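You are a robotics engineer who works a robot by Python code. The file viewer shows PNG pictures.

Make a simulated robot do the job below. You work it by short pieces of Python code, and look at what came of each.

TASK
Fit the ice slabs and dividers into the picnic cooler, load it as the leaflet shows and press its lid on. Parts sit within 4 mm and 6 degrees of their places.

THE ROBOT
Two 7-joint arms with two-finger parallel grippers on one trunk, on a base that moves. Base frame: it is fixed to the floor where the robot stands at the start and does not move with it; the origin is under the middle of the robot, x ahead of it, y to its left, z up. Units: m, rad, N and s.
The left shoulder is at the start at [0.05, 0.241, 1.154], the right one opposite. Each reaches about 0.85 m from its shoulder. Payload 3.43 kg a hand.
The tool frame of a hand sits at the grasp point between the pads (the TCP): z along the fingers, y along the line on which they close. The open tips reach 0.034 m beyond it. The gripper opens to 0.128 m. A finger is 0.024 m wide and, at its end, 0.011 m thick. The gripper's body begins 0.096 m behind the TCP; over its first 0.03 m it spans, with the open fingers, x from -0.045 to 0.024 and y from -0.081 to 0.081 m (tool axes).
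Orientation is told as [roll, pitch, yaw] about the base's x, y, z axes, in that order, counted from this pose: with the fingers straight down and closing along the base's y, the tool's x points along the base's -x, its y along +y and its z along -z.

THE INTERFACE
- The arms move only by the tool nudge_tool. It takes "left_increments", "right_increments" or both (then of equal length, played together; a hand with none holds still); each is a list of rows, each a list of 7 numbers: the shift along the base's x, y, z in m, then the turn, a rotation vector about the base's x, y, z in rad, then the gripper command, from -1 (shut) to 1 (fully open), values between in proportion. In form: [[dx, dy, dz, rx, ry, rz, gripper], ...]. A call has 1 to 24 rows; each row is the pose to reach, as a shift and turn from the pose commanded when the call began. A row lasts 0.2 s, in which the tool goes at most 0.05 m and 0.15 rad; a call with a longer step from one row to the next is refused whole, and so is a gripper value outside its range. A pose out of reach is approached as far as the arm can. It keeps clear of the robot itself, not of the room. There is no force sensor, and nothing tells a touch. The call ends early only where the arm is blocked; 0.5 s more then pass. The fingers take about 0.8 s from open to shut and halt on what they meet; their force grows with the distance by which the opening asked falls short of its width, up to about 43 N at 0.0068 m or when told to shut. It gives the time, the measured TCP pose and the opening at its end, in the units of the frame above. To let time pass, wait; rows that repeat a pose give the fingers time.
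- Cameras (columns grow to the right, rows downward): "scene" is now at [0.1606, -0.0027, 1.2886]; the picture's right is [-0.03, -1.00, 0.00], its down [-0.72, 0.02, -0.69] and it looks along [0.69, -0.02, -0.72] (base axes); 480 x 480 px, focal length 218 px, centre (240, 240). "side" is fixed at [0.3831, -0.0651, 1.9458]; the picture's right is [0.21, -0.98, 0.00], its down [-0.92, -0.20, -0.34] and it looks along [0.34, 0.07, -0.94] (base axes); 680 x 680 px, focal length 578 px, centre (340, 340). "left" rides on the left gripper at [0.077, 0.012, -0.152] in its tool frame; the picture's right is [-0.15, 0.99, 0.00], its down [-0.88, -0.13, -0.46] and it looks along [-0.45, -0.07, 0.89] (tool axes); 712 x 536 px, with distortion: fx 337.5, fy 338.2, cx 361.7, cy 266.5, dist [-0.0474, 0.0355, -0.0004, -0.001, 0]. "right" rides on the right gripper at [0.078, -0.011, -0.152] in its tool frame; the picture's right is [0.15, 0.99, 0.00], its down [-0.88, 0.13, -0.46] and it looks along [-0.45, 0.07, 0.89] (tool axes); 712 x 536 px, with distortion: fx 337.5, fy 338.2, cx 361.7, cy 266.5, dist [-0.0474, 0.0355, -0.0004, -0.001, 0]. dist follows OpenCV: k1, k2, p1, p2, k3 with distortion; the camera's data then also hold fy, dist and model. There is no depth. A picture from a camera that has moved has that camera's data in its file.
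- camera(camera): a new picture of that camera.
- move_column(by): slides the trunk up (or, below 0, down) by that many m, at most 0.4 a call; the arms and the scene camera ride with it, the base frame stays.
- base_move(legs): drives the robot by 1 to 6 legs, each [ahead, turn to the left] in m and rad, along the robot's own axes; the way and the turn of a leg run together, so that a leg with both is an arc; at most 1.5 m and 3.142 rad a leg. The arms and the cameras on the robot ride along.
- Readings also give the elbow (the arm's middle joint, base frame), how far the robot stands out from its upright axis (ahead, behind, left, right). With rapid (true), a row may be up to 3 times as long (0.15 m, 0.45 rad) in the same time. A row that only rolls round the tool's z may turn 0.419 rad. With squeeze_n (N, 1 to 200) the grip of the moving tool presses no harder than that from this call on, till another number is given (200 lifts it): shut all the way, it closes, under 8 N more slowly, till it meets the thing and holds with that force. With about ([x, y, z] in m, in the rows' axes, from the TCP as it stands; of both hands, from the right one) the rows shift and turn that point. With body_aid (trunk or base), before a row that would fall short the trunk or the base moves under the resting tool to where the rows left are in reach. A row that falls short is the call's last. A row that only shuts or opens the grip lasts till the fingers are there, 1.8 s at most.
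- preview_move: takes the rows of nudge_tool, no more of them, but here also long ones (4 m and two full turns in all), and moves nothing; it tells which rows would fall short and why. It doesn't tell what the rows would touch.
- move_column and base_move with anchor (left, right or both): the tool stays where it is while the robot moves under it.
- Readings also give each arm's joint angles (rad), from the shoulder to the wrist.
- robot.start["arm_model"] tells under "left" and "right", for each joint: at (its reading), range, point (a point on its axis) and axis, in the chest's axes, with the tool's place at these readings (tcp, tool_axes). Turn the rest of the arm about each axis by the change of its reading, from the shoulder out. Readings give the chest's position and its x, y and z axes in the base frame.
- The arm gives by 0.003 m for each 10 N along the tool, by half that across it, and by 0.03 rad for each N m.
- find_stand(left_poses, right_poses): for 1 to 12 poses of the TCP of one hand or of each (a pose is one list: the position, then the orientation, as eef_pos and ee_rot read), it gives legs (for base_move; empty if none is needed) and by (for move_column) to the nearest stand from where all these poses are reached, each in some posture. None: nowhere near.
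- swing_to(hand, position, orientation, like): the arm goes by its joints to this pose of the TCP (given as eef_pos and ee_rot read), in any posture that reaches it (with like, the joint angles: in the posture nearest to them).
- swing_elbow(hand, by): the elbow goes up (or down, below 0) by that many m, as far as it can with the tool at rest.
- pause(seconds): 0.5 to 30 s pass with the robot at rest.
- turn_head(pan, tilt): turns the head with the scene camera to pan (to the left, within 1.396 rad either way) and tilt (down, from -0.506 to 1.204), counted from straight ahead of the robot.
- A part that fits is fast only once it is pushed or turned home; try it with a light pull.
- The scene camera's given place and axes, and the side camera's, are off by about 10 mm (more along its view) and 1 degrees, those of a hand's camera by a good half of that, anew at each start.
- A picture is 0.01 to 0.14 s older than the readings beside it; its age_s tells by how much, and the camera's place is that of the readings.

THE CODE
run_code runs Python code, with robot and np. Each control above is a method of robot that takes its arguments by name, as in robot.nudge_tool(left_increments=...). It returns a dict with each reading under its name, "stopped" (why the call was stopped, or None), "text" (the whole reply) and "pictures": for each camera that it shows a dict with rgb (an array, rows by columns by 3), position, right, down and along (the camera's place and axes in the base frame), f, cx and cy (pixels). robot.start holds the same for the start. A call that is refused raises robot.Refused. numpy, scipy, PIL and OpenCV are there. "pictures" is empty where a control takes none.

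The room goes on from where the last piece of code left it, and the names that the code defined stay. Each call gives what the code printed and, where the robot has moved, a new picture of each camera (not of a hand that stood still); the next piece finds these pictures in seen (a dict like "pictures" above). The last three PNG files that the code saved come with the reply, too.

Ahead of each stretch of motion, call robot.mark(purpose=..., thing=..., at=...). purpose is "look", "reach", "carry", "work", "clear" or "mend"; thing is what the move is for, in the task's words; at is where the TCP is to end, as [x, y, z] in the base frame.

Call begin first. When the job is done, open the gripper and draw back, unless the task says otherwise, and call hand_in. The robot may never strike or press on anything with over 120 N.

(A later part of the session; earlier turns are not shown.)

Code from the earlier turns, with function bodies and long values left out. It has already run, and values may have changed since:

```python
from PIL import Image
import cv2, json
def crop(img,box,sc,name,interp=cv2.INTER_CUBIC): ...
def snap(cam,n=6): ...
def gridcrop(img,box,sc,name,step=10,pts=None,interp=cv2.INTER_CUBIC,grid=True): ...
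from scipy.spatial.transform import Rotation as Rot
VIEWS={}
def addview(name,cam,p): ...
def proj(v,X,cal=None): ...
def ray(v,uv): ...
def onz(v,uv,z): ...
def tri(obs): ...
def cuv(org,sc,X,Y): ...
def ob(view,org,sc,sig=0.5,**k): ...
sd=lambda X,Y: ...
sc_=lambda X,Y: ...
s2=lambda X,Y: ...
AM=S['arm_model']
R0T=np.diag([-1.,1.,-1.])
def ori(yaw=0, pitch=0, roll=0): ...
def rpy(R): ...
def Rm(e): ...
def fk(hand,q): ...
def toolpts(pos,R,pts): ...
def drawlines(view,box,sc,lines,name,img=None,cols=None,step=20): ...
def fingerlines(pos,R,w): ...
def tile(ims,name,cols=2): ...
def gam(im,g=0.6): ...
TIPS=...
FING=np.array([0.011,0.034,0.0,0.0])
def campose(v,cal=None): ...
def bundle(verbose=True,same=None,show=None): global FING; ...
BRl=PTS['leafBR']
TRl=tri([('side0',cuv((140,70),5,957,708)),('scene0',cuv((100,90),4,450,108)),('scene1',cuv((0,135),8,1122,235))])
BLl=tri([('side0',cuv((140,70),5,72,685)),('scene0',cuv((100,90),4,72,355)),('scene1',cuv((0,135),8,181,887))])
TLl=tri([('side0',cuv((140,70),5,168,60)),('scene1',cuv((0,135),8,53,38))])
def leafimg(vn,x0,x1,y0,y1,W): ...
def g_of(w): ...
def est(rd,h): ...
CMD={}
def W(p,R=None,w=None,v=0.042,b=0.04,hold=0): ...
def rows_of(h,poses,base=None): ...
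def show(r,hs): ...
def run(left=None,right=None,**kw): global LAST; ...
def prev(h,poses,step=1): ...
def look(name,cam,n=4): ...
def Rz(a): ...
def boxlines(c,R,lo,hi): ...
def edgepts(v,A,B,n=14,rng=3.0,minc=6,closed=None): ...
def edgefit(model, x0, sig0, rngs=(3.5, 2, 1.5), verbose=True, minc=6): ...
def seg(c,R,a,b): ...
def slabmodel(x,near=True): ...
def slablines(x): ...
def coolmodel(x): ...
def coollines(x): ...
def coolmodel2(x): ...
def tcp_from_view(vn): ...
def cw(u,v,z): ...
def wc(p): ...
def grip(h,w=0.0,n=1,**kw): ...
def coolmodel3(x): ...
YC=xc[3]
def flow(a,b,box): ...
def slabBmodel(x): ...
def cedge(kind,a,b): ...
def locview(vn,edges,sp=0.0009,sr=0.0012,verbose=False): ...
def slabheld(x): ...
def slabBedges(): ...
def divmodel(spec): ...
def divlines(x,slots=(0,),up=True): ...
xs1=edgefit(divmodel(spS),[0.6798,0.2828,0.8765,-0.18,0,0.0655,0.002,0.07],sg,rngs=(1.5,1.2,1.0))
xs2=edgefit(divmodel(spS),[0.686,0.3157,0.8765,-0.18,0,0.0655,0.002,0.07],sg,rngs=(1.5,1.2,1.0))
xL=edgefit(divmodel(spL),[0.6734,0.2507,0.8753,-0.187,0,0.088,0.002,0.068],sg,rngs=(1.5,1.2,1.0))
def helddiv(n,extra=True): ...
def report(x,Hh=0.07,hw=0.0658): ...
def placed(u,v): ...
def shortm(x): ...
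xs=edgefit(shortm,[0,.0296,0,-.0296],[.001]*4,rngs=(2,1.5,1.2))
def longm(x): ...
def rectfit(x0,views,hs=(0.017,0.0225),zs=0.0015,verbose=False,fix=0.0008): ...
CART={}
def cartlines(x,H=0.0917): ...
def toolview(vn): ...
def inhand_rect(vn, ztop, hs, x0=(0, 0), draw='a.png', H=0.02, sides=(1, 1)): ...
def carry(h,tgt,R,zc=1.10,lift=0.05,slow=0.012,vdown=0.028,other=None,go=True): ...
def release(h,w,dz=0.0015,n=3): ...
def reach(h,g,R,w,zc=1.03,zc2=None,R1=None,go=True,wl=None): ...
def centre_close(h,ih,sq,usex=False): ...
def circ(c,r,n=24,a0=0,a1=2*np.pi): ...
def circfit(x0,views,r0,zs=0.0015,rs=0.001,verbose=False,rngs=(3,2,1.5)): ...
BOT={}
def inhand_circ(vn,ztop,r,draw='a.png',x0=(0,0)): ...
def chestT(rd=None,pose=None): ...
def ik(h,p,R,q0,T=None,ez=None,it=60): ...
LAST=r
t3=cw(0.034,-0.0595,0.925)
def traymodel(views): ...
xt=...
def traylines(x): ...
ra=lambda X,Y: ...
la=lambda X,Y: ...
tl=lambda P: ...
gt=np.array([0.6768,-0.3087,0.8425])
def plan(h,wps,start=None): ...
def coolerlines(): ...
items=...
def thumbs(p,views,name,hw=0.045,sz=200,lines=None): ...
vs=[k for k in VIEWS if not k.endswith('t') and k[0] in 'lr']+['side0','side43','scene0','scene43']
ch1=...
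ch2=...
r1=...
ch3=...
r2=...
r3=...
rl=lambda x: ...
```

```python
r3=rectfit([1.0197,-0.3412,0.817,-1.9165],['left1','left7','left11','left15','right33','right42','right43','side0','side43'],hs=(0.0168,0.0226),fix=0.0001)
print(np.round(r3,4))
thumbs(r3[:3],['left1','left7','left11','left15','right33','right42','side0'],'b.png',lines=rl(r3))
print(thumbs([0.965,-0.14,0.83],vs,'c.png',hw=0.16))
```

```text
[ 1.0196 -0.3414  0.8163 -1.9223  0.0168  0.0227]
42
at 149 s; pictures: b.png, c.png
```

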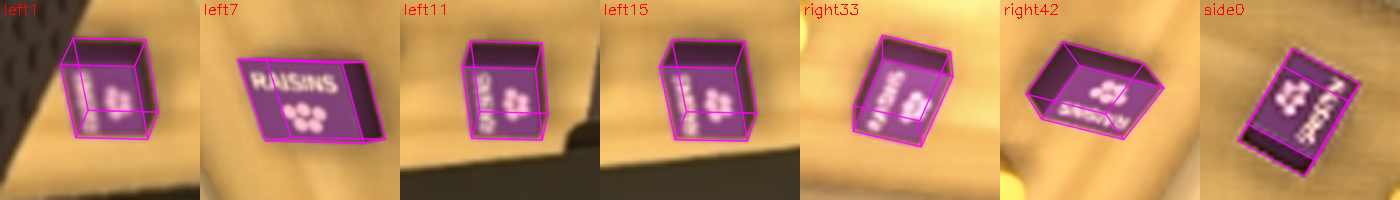

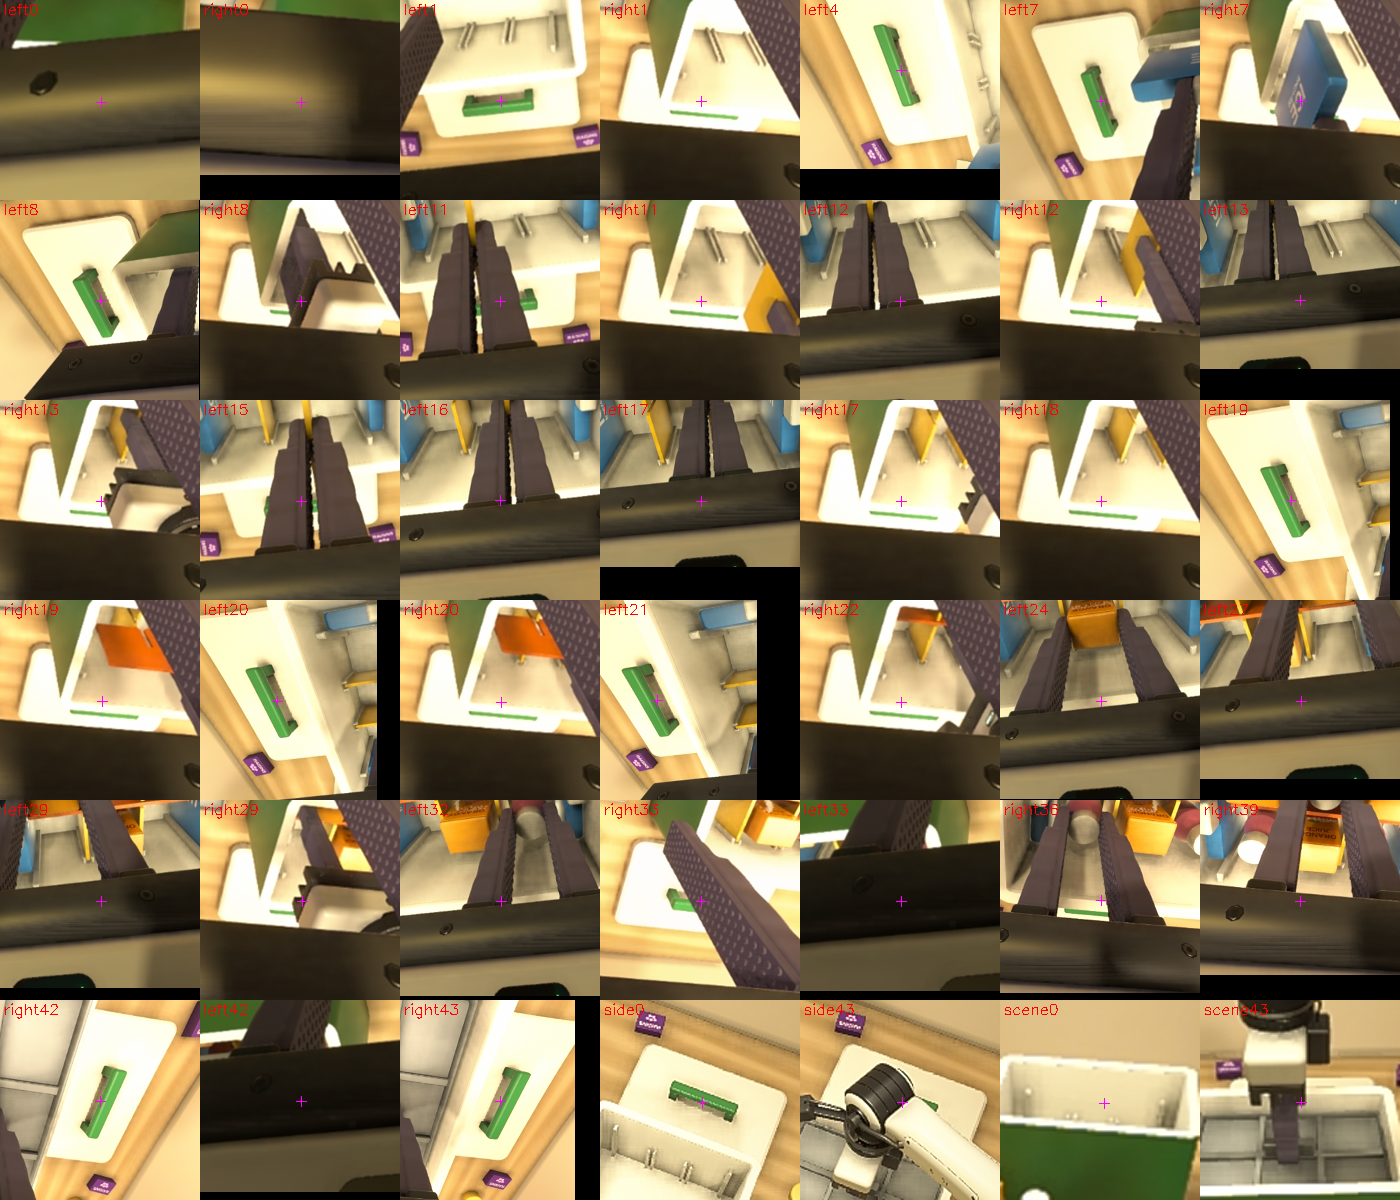

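```python
best=[]
for vn in VIEWS:
    if vn.endswith('t'): continue
    v=VIEWS[vn]; pc,Rc=campose(v)
    for nm,(a,b) in {'s8':(0.875,0.55),'s9':(0.125,0.85)}.items():
        X=(TLl*(1-a)+TRl*a)*(1-b)+(BLl*(1-a)+BRl*a)*b
        c=(X-pc)@Rc
        if c[2]<0.05 or np.hypot(*c[:2])/c[2]>1.3: continue
        uv=proj(vn,X); H_,W_=v['rgb'].shape[:2]
        if 10<uv[0]<W_-10 and 10<uv[1]<H_-10:
            e1=(TRl-TLl)/np.linalg.norm(TRl-TLl)*0.01; e2=(BRl-TRl)/np.linalg.norm(BRl-TRl)*0.01
            J=np.array([proj(vn,X+e1)-uv,proj(vn,X+e2)-uv]); best.append((nm,round(np.linalg.svd(J)[1][1],1),vn))
for nm in ('s8','s9'): print(nm,sorted([b[1:] for b in best if b[0]==nm])[::-1][:14])
Image.fromarray(leafimg('side0',0,1,0,1,1300)).save('a.png')
```

```text
s8 [(np.float64(13.2), 'left3'), (np.float64(11.6), 'left23'), (np.float64(11.0), 'left2'), (np.float64(10.0), 'left31'), (np.float64(10.0), 'left30'), (np.float64(9.6), 'left27'), (np.float64(7.7), 'left42'), (np.float64(7.7), 'left33'), (np.float64(6.0), 'left15'), (np.float64(5.5), 'left11'), (np.float64(5.5), 'left1'), (np.float64(5.1), 'left0'), (np.float64(3.4), 'right0'), (np.float64(3.3), 'side9')]
s9 [(np.float64(8.0), 'left14'), (np.float64(7.7), 'left9'), (np.float64(7.7), 'left10'), (np.float64(7.4), 'left18'), (np.float64(4.8), 'left42'), (np.float64(4.8), 'left33'), (np.float64(4.0), 'left6'), (np.float64(3.5), 'left1'), (np.float64(3.4), 'left0'), (np.float64(3.3), 'left3'), (np.float64(3.2), 'left2'), (np.float64(2.6), 'side9'), (np.float64(2.6), 'side7'), (np.float64(2.6), 'side6')]
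at 149 s; pictures: a.png
```

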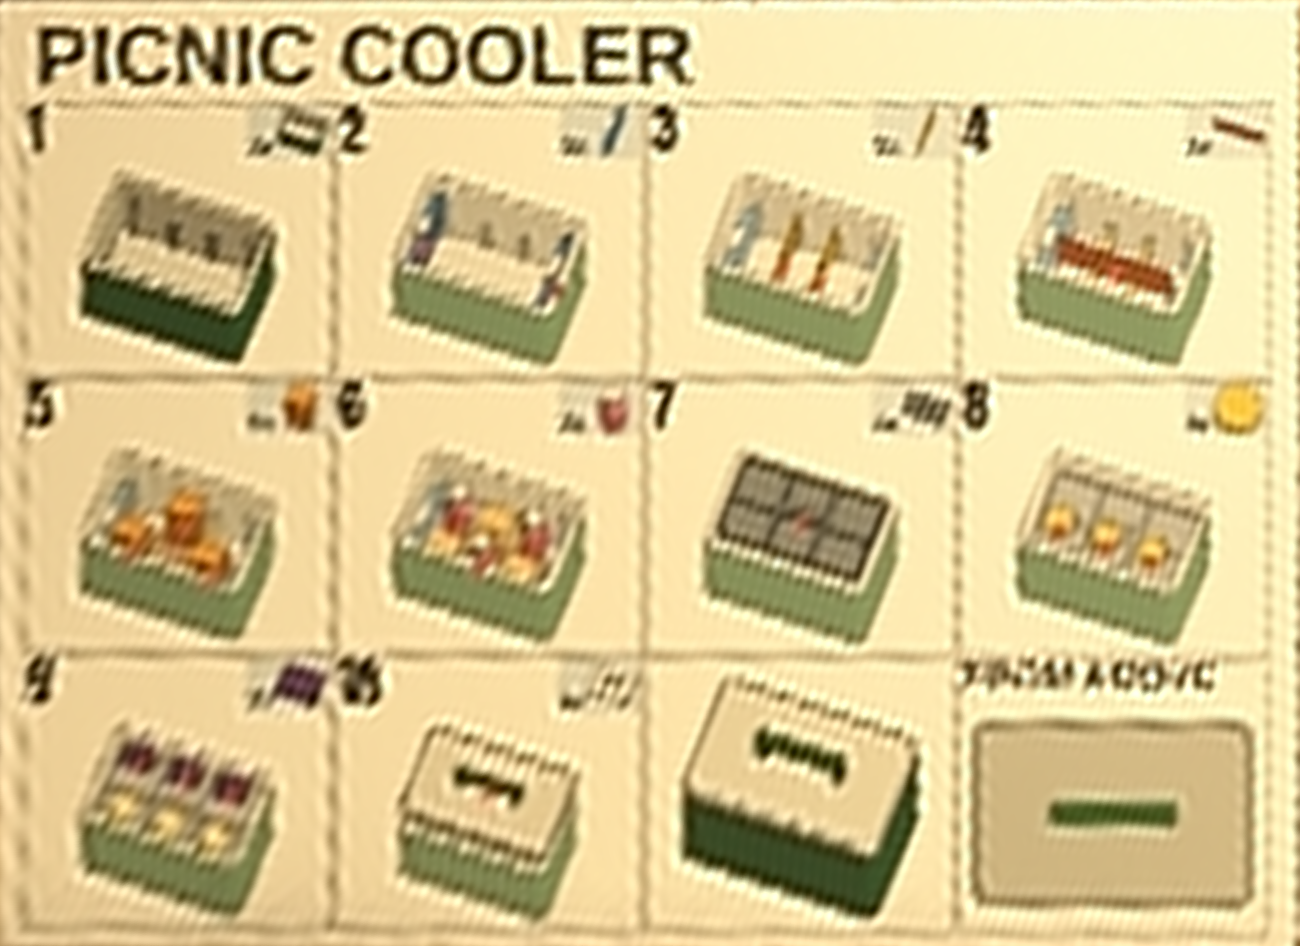

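```python
ims=[leafimg(v,0.0,0.27,0.68,1.0,450) for v in ['left14','left9','left10','left18','left42','left33']]
tile(ims,'a.png',cols=3)
ims=[leafimg(v,0.73,1.0,0.39,0.71,450) for v in ['left3','left23','left2','left31','left42','left33']]
tile(ims,'b.png',cols=3)
```

```text
at 149 s; pictures: a.png, b.png
```

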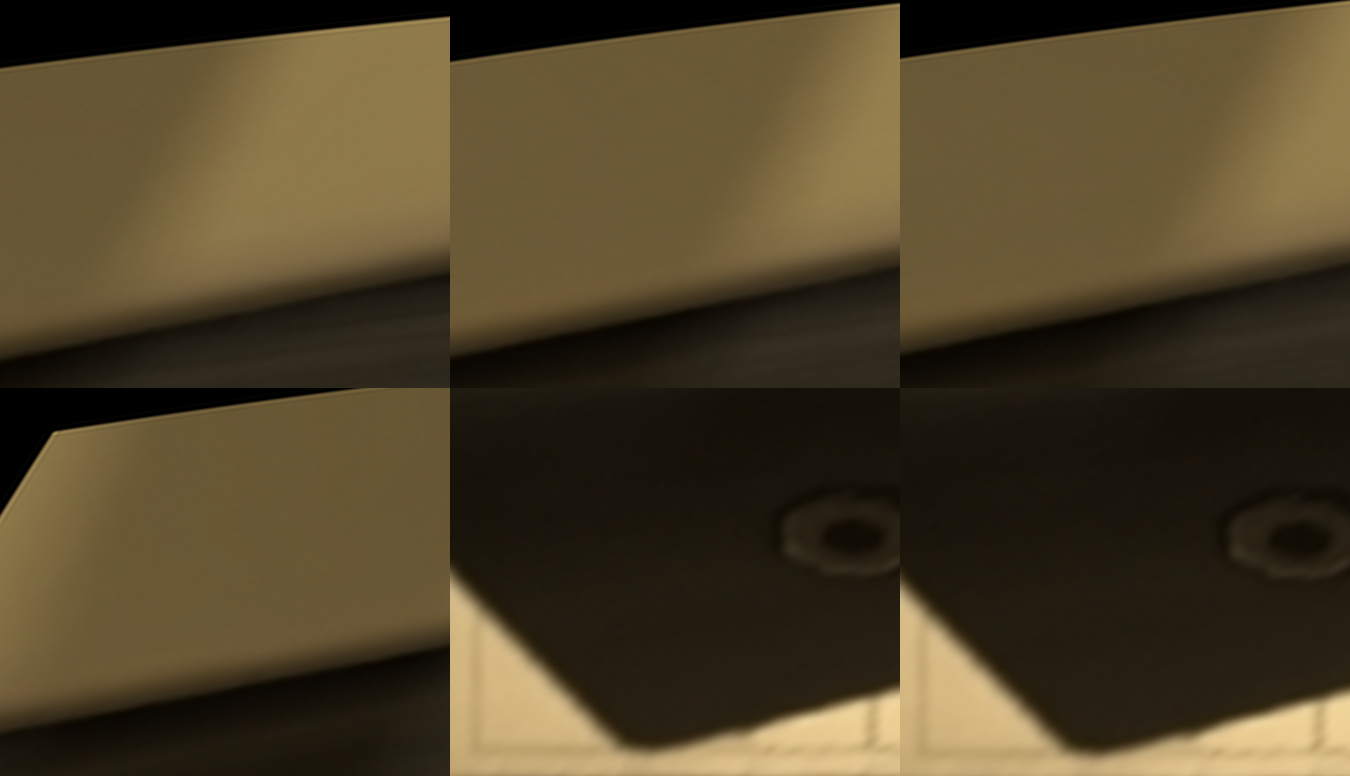

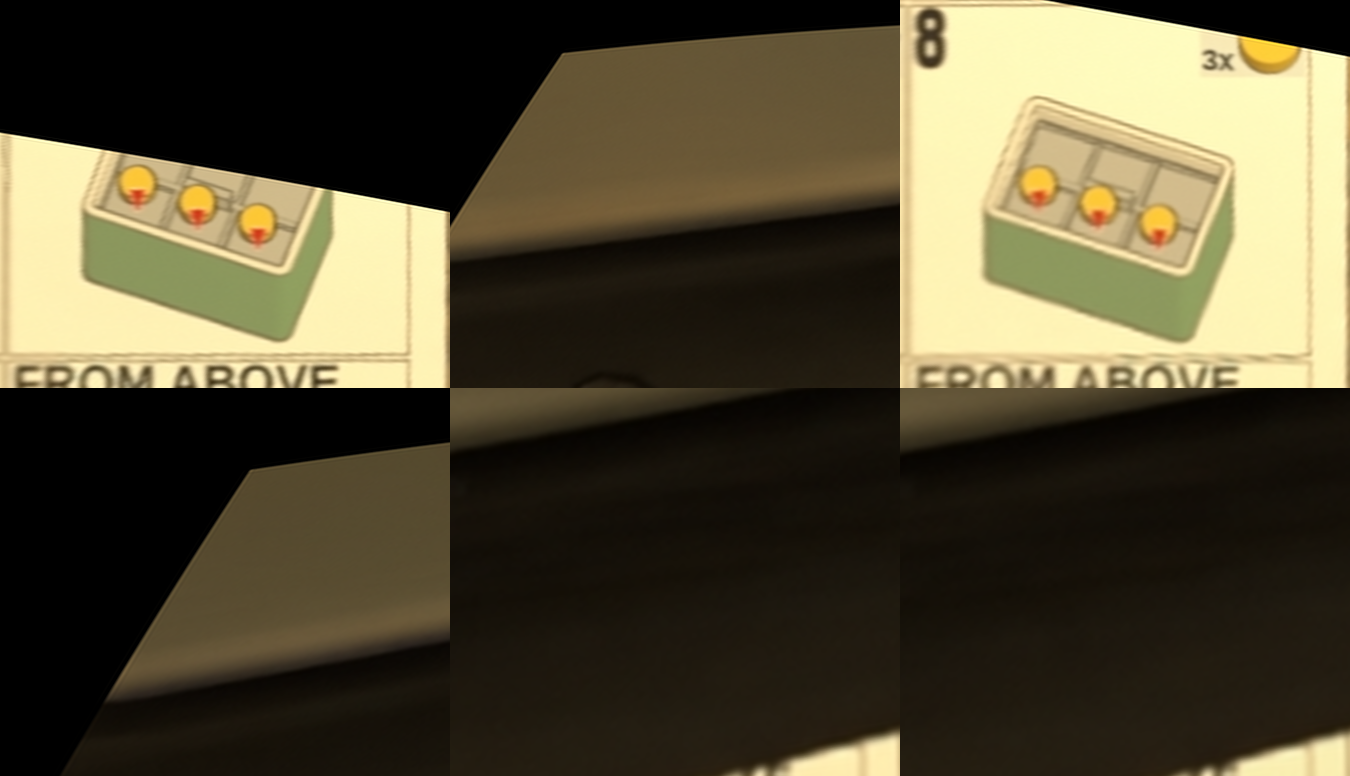

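```python
ims=[leafimg(v,0.0,0.27,0.68,1.0,450) for v in ['left6','left1','left0','left3','left2','side9']]
tile(ims,'a.png',cols=3)
ims=[leafimg(v,0.24,0.76,0.68,1.0,700) for v in ['left6','left1','left3','left2']]
tile(ims,'b.png',cols=2)
```

```text
at 149 s; pictures: a.png, b.png
```

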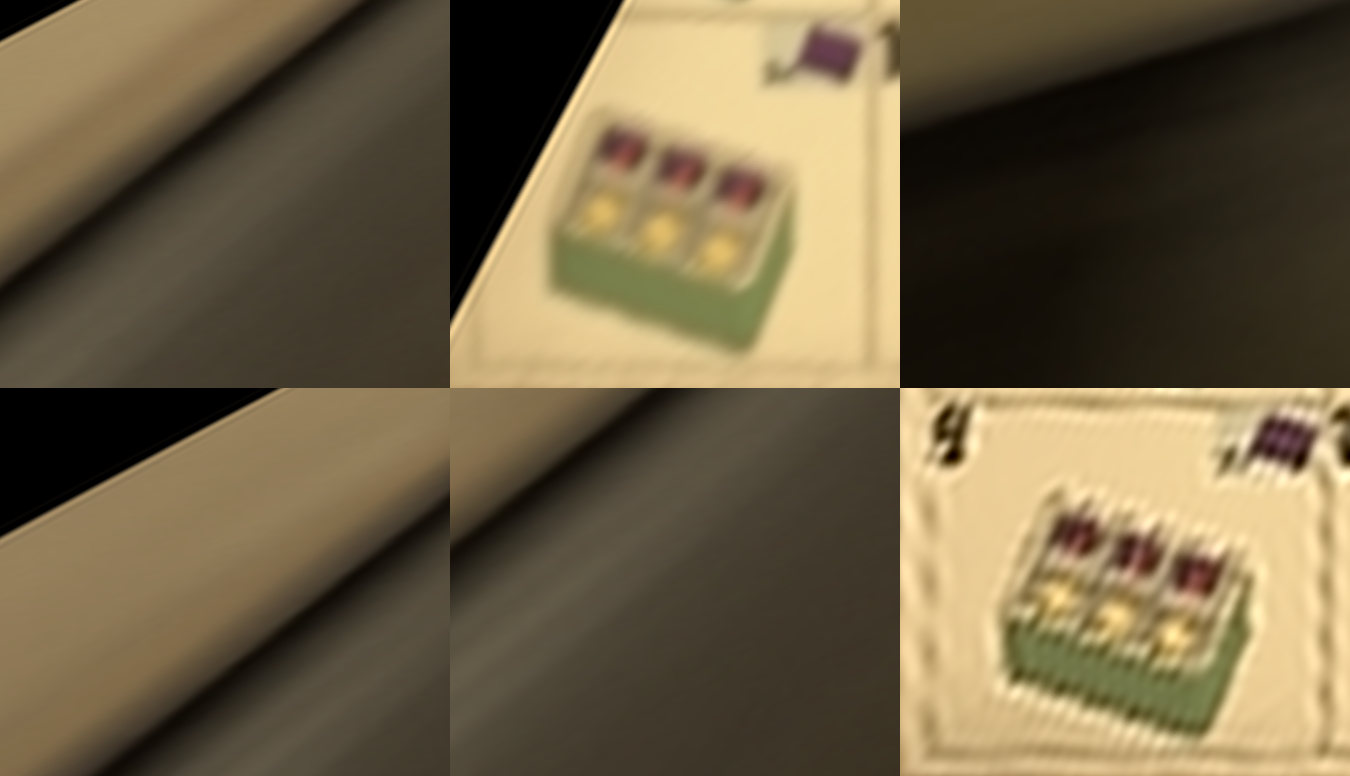

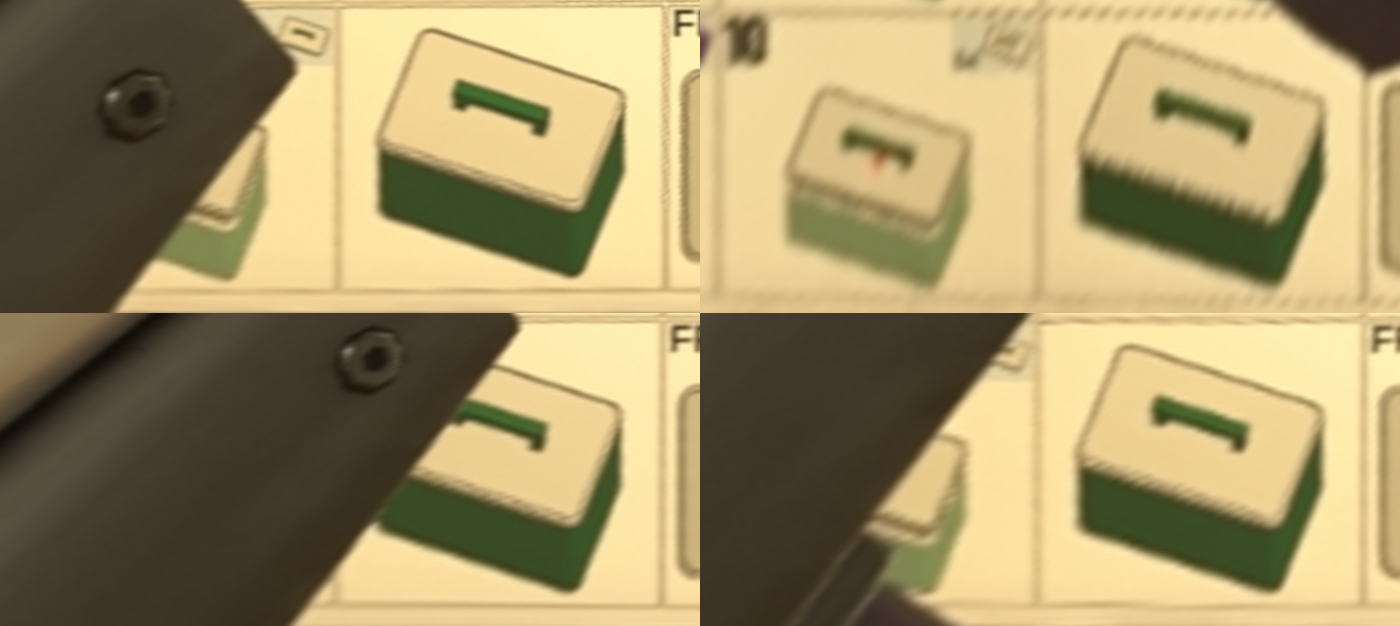

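```python
P8=leafimg('left2',0.76,0.96,0.45,0.69,1300)
gridcrop(P8,(0,0,P8.shape[1],P8.shape[0]),1,'a.png',step=50)
P8b=leafimg('left3',0.76,0.96,0.45,0.69,1300)
gridcrop(P8b,(0,0,P8.shape[1],P8.shape[0]),1,'b.png',step=50)
print(P8.shape)
```

```text
(1135, 1300, 3)
at 149 s; pictures: a.png, b.png
```

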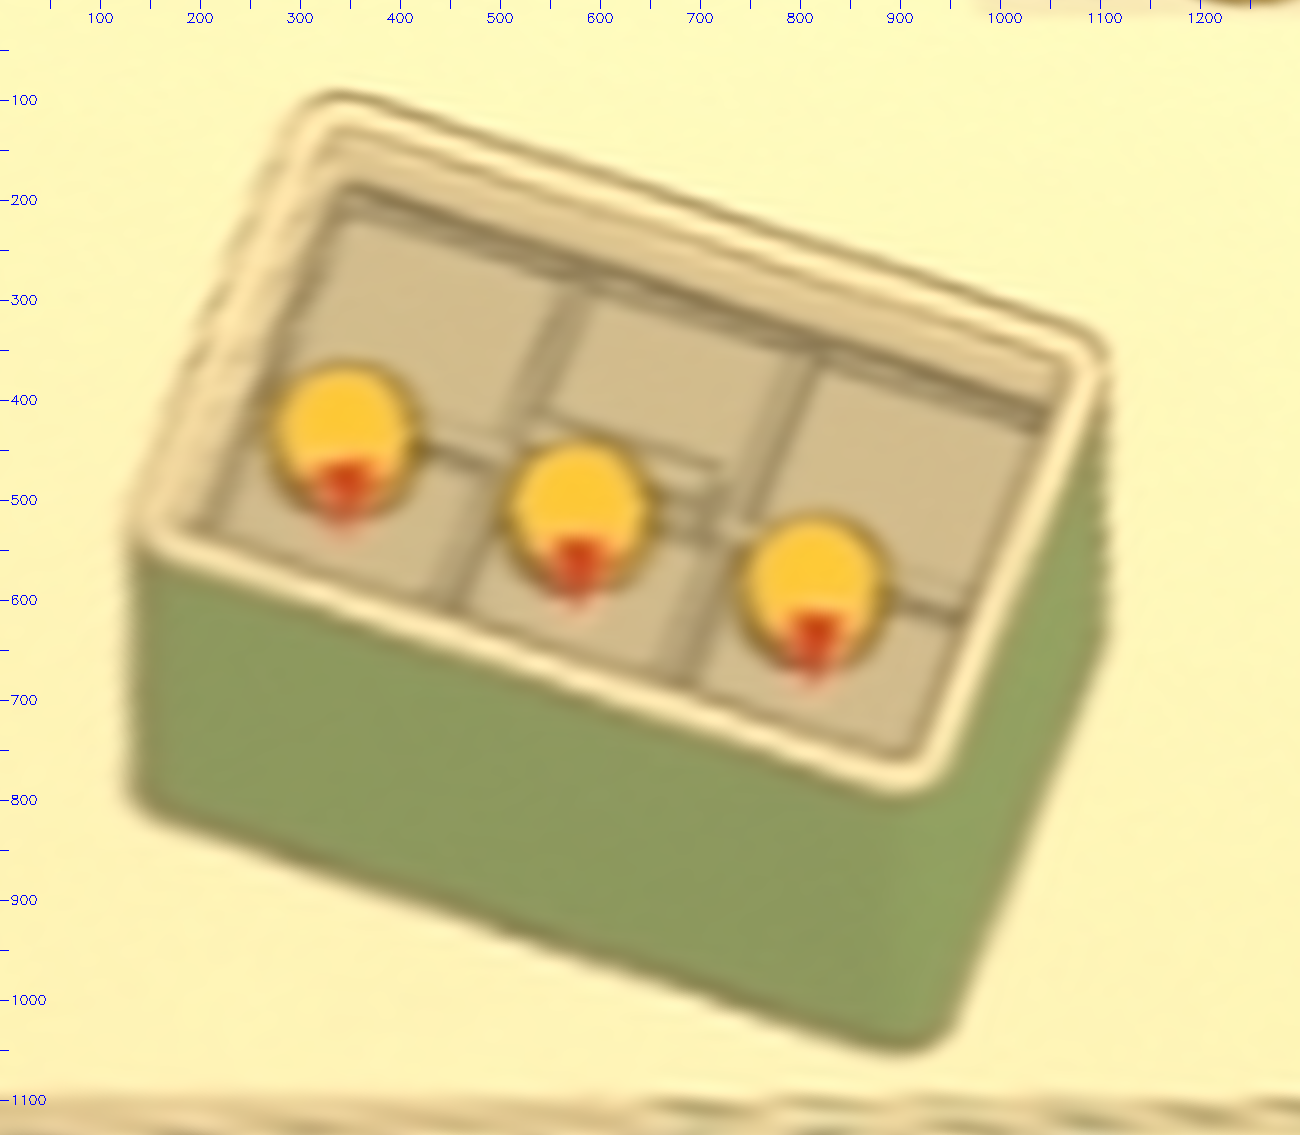

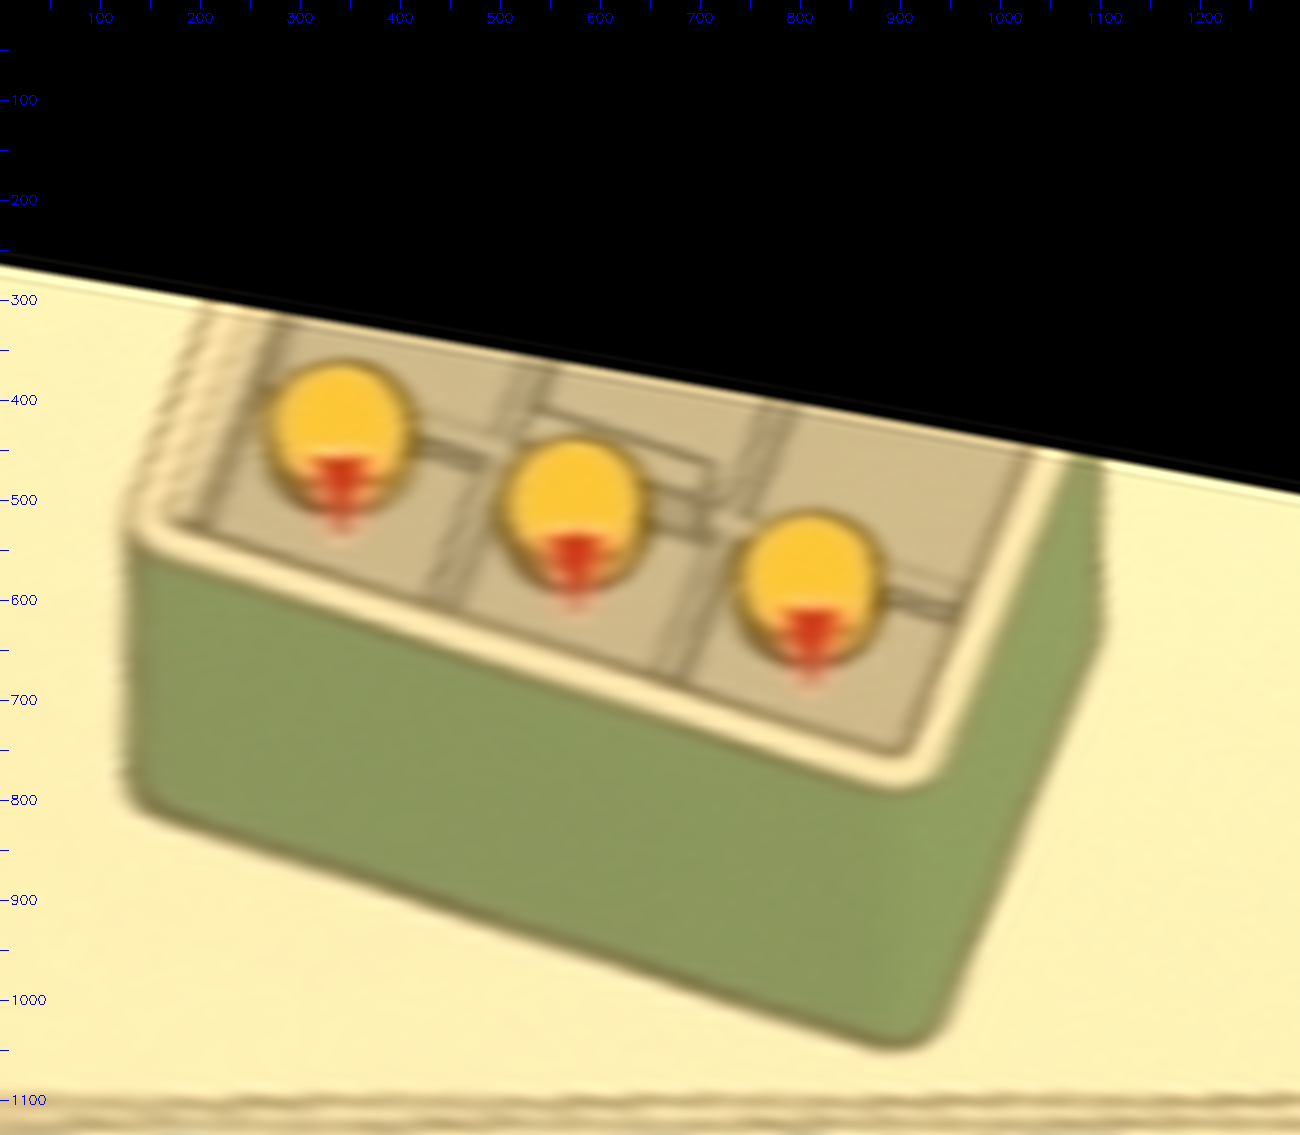

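```python
print(LAST['text'])
ZG=0.8405
Rc2=ori(YC-0.7)
def tilt(yaw,t): return Rz(yaw)@Rot.from_rotvec([0,-t,0]).as_matrix()@R0T
print(tilt(0,0.5)[:,2])
q=np.array(LAST['right_joint angles'])
for nm,p,R in (('ch2',[*ch2[:2],ZG],Rc2),('mid',cw(-0.0325,0,0.9625),ori(YC))):
    q,e,er,pts_=ik('right',p,R,q,ez=1.2); print(nm,np.round(q,2),round(e,4),round(er,3),np.round(pts_[3],3))
for t in (0.4,0.45,0.5,0.55,0.6):
    R=tilt(YC,t); p=np.array([*ch3[:2],0.809])-R[:,2]*0.031
    qq,e,er,pts_=ik('right',p,R,q,ez=1.15); print(t,np.round(p,3),np.round(qq,2),round(e,4),round(er,3),np.round(pts_[3],3))
print(AM['right']['range']); print(FING,TIPS)
```

```text
clock: 148.9
left_eef_pos: [0.6103, 0.1386, 1.0309]
left_ee_rot: [0.005, -0.003, -0.191]
left_width: 0.0616
left_joint angles: [2.077, 1.066, -1.648, 2.363, -1.141, 1.656, -1.847]
left_elbow: [0.5645, 0.4332, 1.2355]
right_eef_pos: [0.7725, -0.0945, 0.9608]
right_ee_rot: [0.0, 0.002, -1.758]
right_width: 0.0114
right_joint angles: [1.859, 0.054, -1.862, 1.248, -1.204, 1.412, -0.447]
right_elbow: [0.5814, -0.3247, 1.2375]
right joints allow a turn about the tool's z of: [3.84, -2.618]
trunk travel left (down, up): [-0.325, 0.076]
robot x, y, heading: [0.2797, -0.027, -0.182]
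stands out: [0.56, 0.28, 0.562, 0.306]
chest position: [0.28, -0.0262, 1.154]
chest axes: [[0.9835, -0.1807, 0.0008], [0.1807, 0.9835, 0.0001], [-0.0008, 0.0001, 1.0]]
head pan, tilt: [-0.03, 0.81]
[ 0.4794  0.     -0.8776]
ch2 [ 1.76  0.19 -2.45  0.89 -0.82  1.11 -2.02] 0.0 0.0 [ 0.576 -0.373  1.198]
mid [ 1.73  0.12 -1.64  1.39 -1.41  1.55 -1.87] 0.0 0.0 [ 0.584 -0.344  1.201]
0.4 [ 0.962 -0.401  0.838] [ 1.54  0.17 -2.27  0.42 -1.01  0.88 -2.93] 0.0 0.0 [ 0.582 -0.364  1.131]
0.45 [ 0.961 -0.401  0.837] [ 1.59  0.23 -2.3   0.61 -1.09  0.77 -2.8 ] 0.0 0.0 [ 0.576 -0.384  1.147]
0.5 [ 0.959 -0.401  0.836] [ 1.59  0.3  -2.21  0.74 -1.3   0.72 -2.67] 0.0 0.0 [ 0.568 -0.403  1.149]
0.55 [ 0.958 -0.4    0.835] [ 1.59  0.35 -2.17  0.84 -1.46  0.67 -2.54] 0.0 0.0 [ 0.561 -0.416  1.149]
0.6 [ 0.957 -0.4    0.835] [ 1.59  0.39 -2.16  0.92 -1.61  0.62 -2.41] 0.0 0.0 [ 0.555 -0.427  1.15 ]
[[-1.15192, 2.96706], [-0.40143, 2.56563], [-2.56563, 2.56563], [0.03491, 2.51327], [-2.86234, 2.86234], [-2.00713, 2.00713], [-3.00197, 3.00197]]
[0.0116 0.0338 0.0003 0.0001] [('left', 1, -1, 0.128, array([258.3889, 244.2778])), ('left', -1, -1, 0.128, array([268.5   , 278.0556])), ('left', 1, 1, 0.128, array([474.9444, 215.0556])), ('left', -1, 1, 0.128, array([474.6111, 250.3889])), ('right', 1, -1, 0.1283, array([248.5   , 218.0556])), ('right', -1, -1, 0.1283, array([249.0556, 256.3889])), ('right', 1, 1, 0.1283, array([474.3889, 247.6111])), ('right', -1, 1, 0.1283, array([463.8333, 282.0556]))]
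at 149 s; pictures: none, as the robot has not moved
```

```python
robot.mark(purpose='clear',thing='tray',at=[float(a) for a in cw(0,0,0.961)])
release('right',0.028,dz=0.004,n=3)
g1=np.array([*ch1[:2],ZG]); g2=np.array([*ch2[:2],ZG])
p=CMD['right']['p']
plr=plan('right',[W([p[0],p[1],1.03],v=0.03,b=0.025),W([g2[0],g2[1],1.02],Rc2,0.062,b=0.04),W(g2+[0,0,0.02],v=0.028,b=0),W(g2,v=0.012)])
pll=plan('left',[W([g1[0],g1[1],0.93],ori(YC),b=0.06,v=0.03),W(g1+[0,0,0.02],v=0.02,b=0),W(g1,v=0.012)])
print(len(plr),len(pll))
prev('right',plr); prev('left',pll)
robot.mark(purpose='reach',thing='cheese',at=[float(a) for a in g1])
run(left=[dict(CMD['left'])]*max(0,len(plr)-len(pll))+pll,right=plr)
look('left44','left');look('right44','right');look('scene44','scene');look('side44','side')
ihl=inhand_circ('left44',ZG-0.8168,0.0208,draw='a.png'); ihr=inhand_circ('right44',ZG-0.8168,0.0208,draw='b.png')
```

```text
["right joints allow a turn about the tool's z of: [3.84, -2.618]"]
right t 149.8 pos [0.7728, -0.0949, 0.9597] err mm [ 0.3 -1.3 -0.8] rot err [ 0.002  0.002 -0.002] w 0.0283 q [1.859, 0.058, -1.862, 1.253, -1.206, 1.41, -0.443] elbow [0.5815, -0.3228, 1.2371] chest z 1.1537
17 12
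17 rows: every row is in reach
12 rows: every row is in reach
["left joints allow a turn about the tool's z of: [1.745, -4.363]", "right joints allow a turn about the tool's z of: [4.887, -1.047]"]
left t 153.5 pos [0.5728, 0.0019, 0.8396] err mm [ 1.7 -1.5 -0.9] rot err [ 0.     0.    -0.003] w 0.0616 q [1.676, 0.443, -1.963, 2.279, -1.73, 1.248, -1.307] elbow [0.6784, 0.264, 1.1763] chest z 1.1521
right t 153.5 pos [0.8475, -0.323, 0.8404] err mm [ 1.1  0.1 -0.1] rot err [ 0.003  0.004 -0.003] w 0.0622 q [1.555, 0.333, -1.855, 0.892, -1.393, 1.34, -1.894] elbow [0.569, -0.4061, 1.1431] chest z 1.1521
in hand [ 1.5  1.1 23.7 21. ]
in hand [-1.2 -0.8 23.6 21. ]
at 154 s; pictures: scene, right, left, side, a.png, b.png
```

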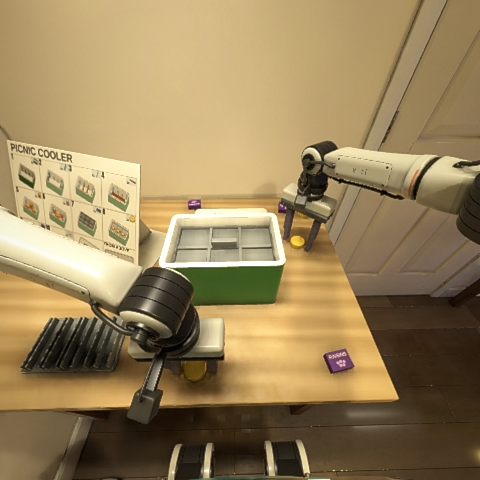

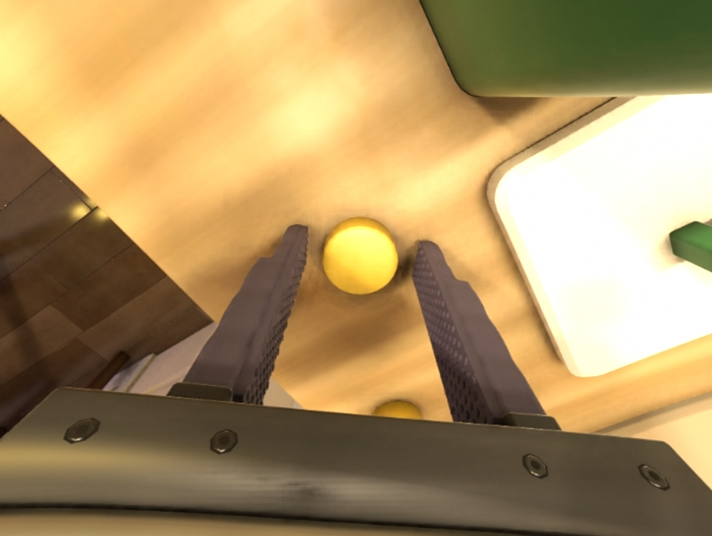

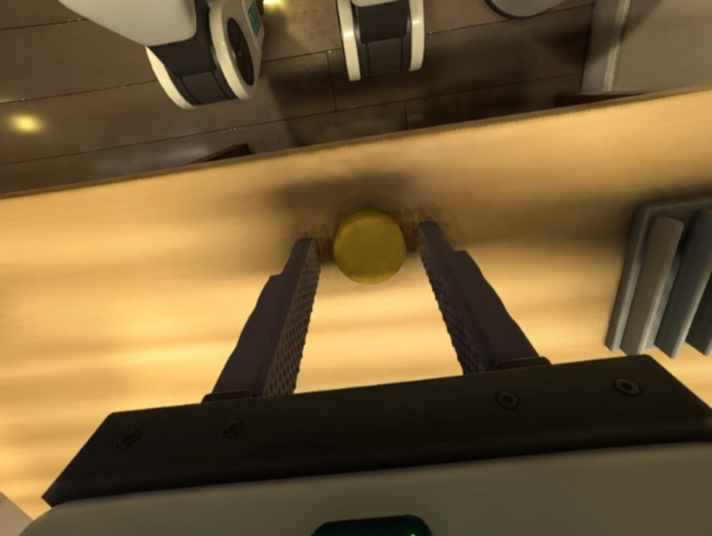

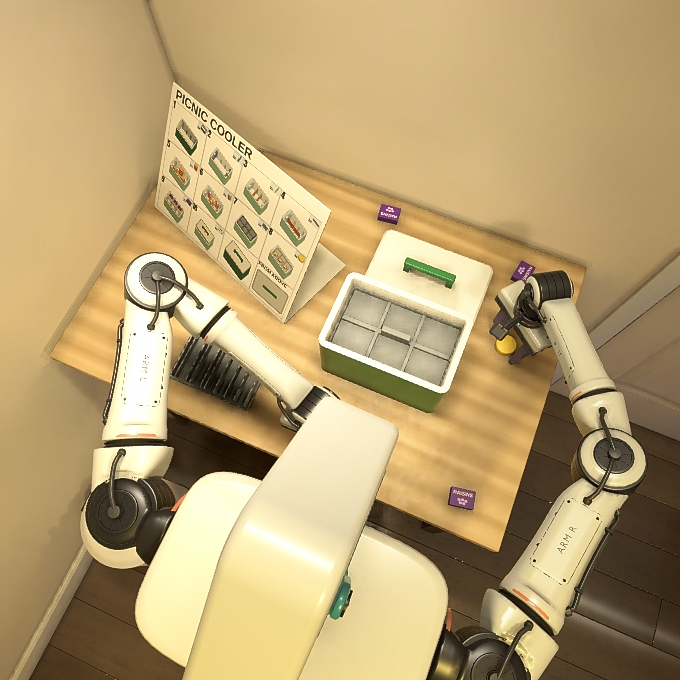

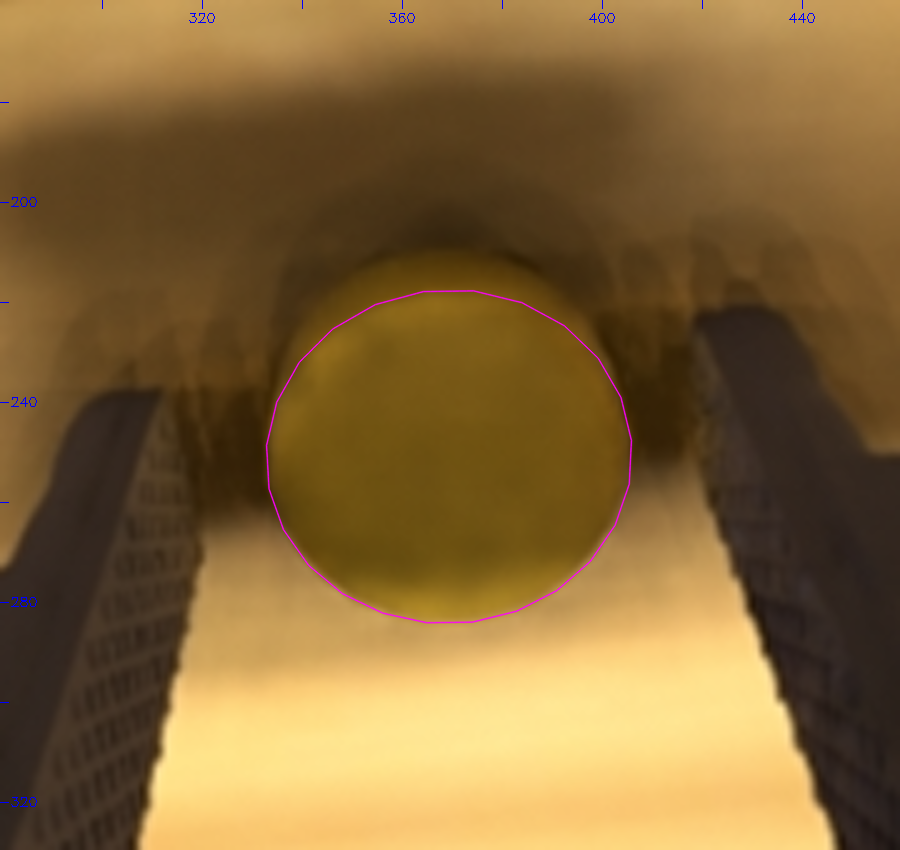

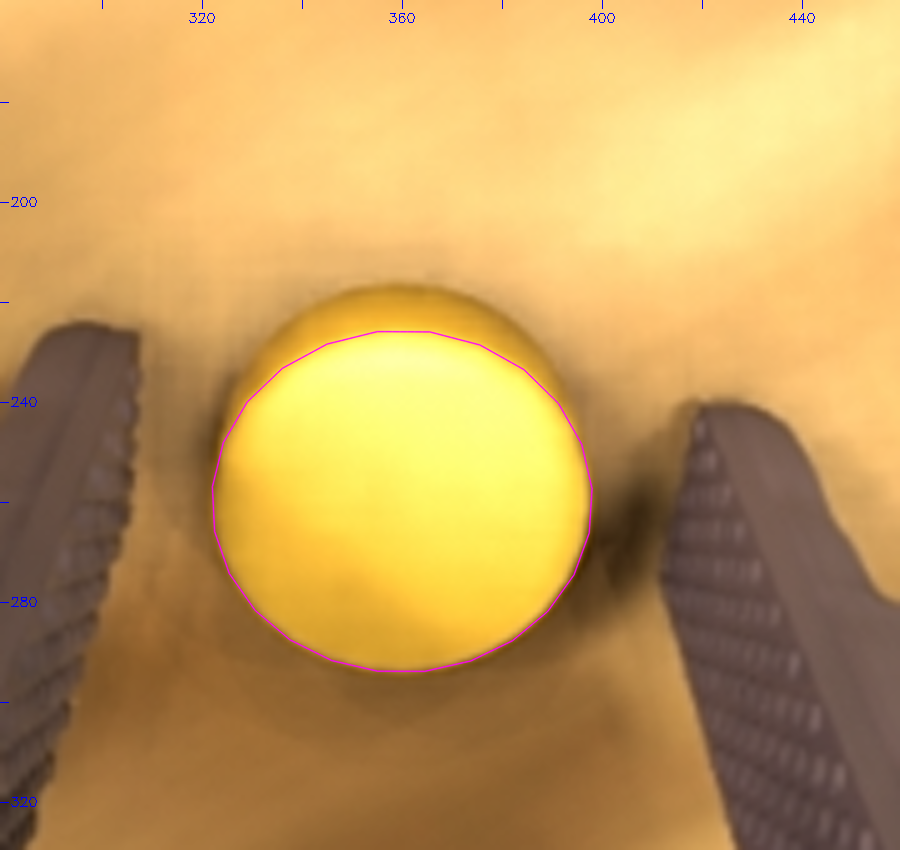

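```python
robot.mark(purpose='reach',thing='cheese',at=[float(a) for a in g1])
run(left=[dict(CMD['left'],w=0.0)],right=[dict(CMD['right'],w=0.0)],squeeze_n=15)
look('left45','left');look('right45','right')
ihl=inhand_circ('left45',ZG-0.8168,0.0208,draw=None); ihr=inhand_circ('right45',ZG-0.8168,0.0208,draw=None)
locview('scene44',[('oF',-0.1,0.1),('iF',-0.1,0.1),('oL',-0.06,0.06),('oR',-0.06,0.06),('bF',-0.1,0.0)])
locview('side44',[('oF',-0.1,0.1),('iF',-0.1,0.1),('oL',-0.06,0.06),('oR',-0.06,0.06)])
ZTF=0.922
def trayribs(du=0,dv=0,z=0.927):
    L=[[cw(du+s*0.004,dv-0.107,z),cw(du+s*0.004,dv+0.107,z)] for s in (-1,1)]
    L+=[[cw(du-0.062,dv+c+s*0.00275,z),cw(du+0.062,dv+c+s*0.00275,z)] for s in (-1,1) for c in (-0.03575,0.03575)]
    L+=[[cw(du+s*0.006,dv+t*0.027,z+0.021) for s,t in ((-1,-1),(1,-1),(1,1),(-1,1),(-1,-1))]]
    return L
drawlines('side44',(310,260,490,410),6,trayribs(),'a.png')
drawlines('scene44',(151,197,291,277),8,trayribs(),'b.png')
drawlines('right43',(120,0,660,440),2,trayribs(),'c.png')
```

```text
["left joints allow a turn about the tool's z of: [1.745, -4.363]", "right joints allow a turn about the tool's z of: [4.887, -1.047]"]
left t 156.1 pos [0.5727, 0.0021, 0.8396] err mm [ 1.6 -1.3 -0.9] rot err [ 0.     0.    -0.003] w 0.0405 q [1.676, 0.443, -1.963, 2.281, -1.73, 1.248, -1.306] elbow [0.6784, 0.264, 1.1763] chest z 1.1521
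right t 156.1 pos [0.8476, -0.323, 0.8405] err mm [1.2 0.1 0. ] rot err [ 0.004  0.002 -0.003] w 0.0402 q [1.557, 0.333, -1.855, 0.892, -1.393, 1.34, -1.894] elbow [0.569, -0.4061, 1.1431] chest z 1.1521
in hand [ 1.2 -0.  23.7 21. ]
in hand [-1.1 -0.  23.6 21. ]
scene44 d [ 0.3 -0.1 -0.1 -0.1 -0.1  0. ]
side44 d [-0.  -0.  -0.1 -0.1  0.1  0.1]
at 156 s; pictures: scene, right, left, side, a.png, b.png, c.png
```

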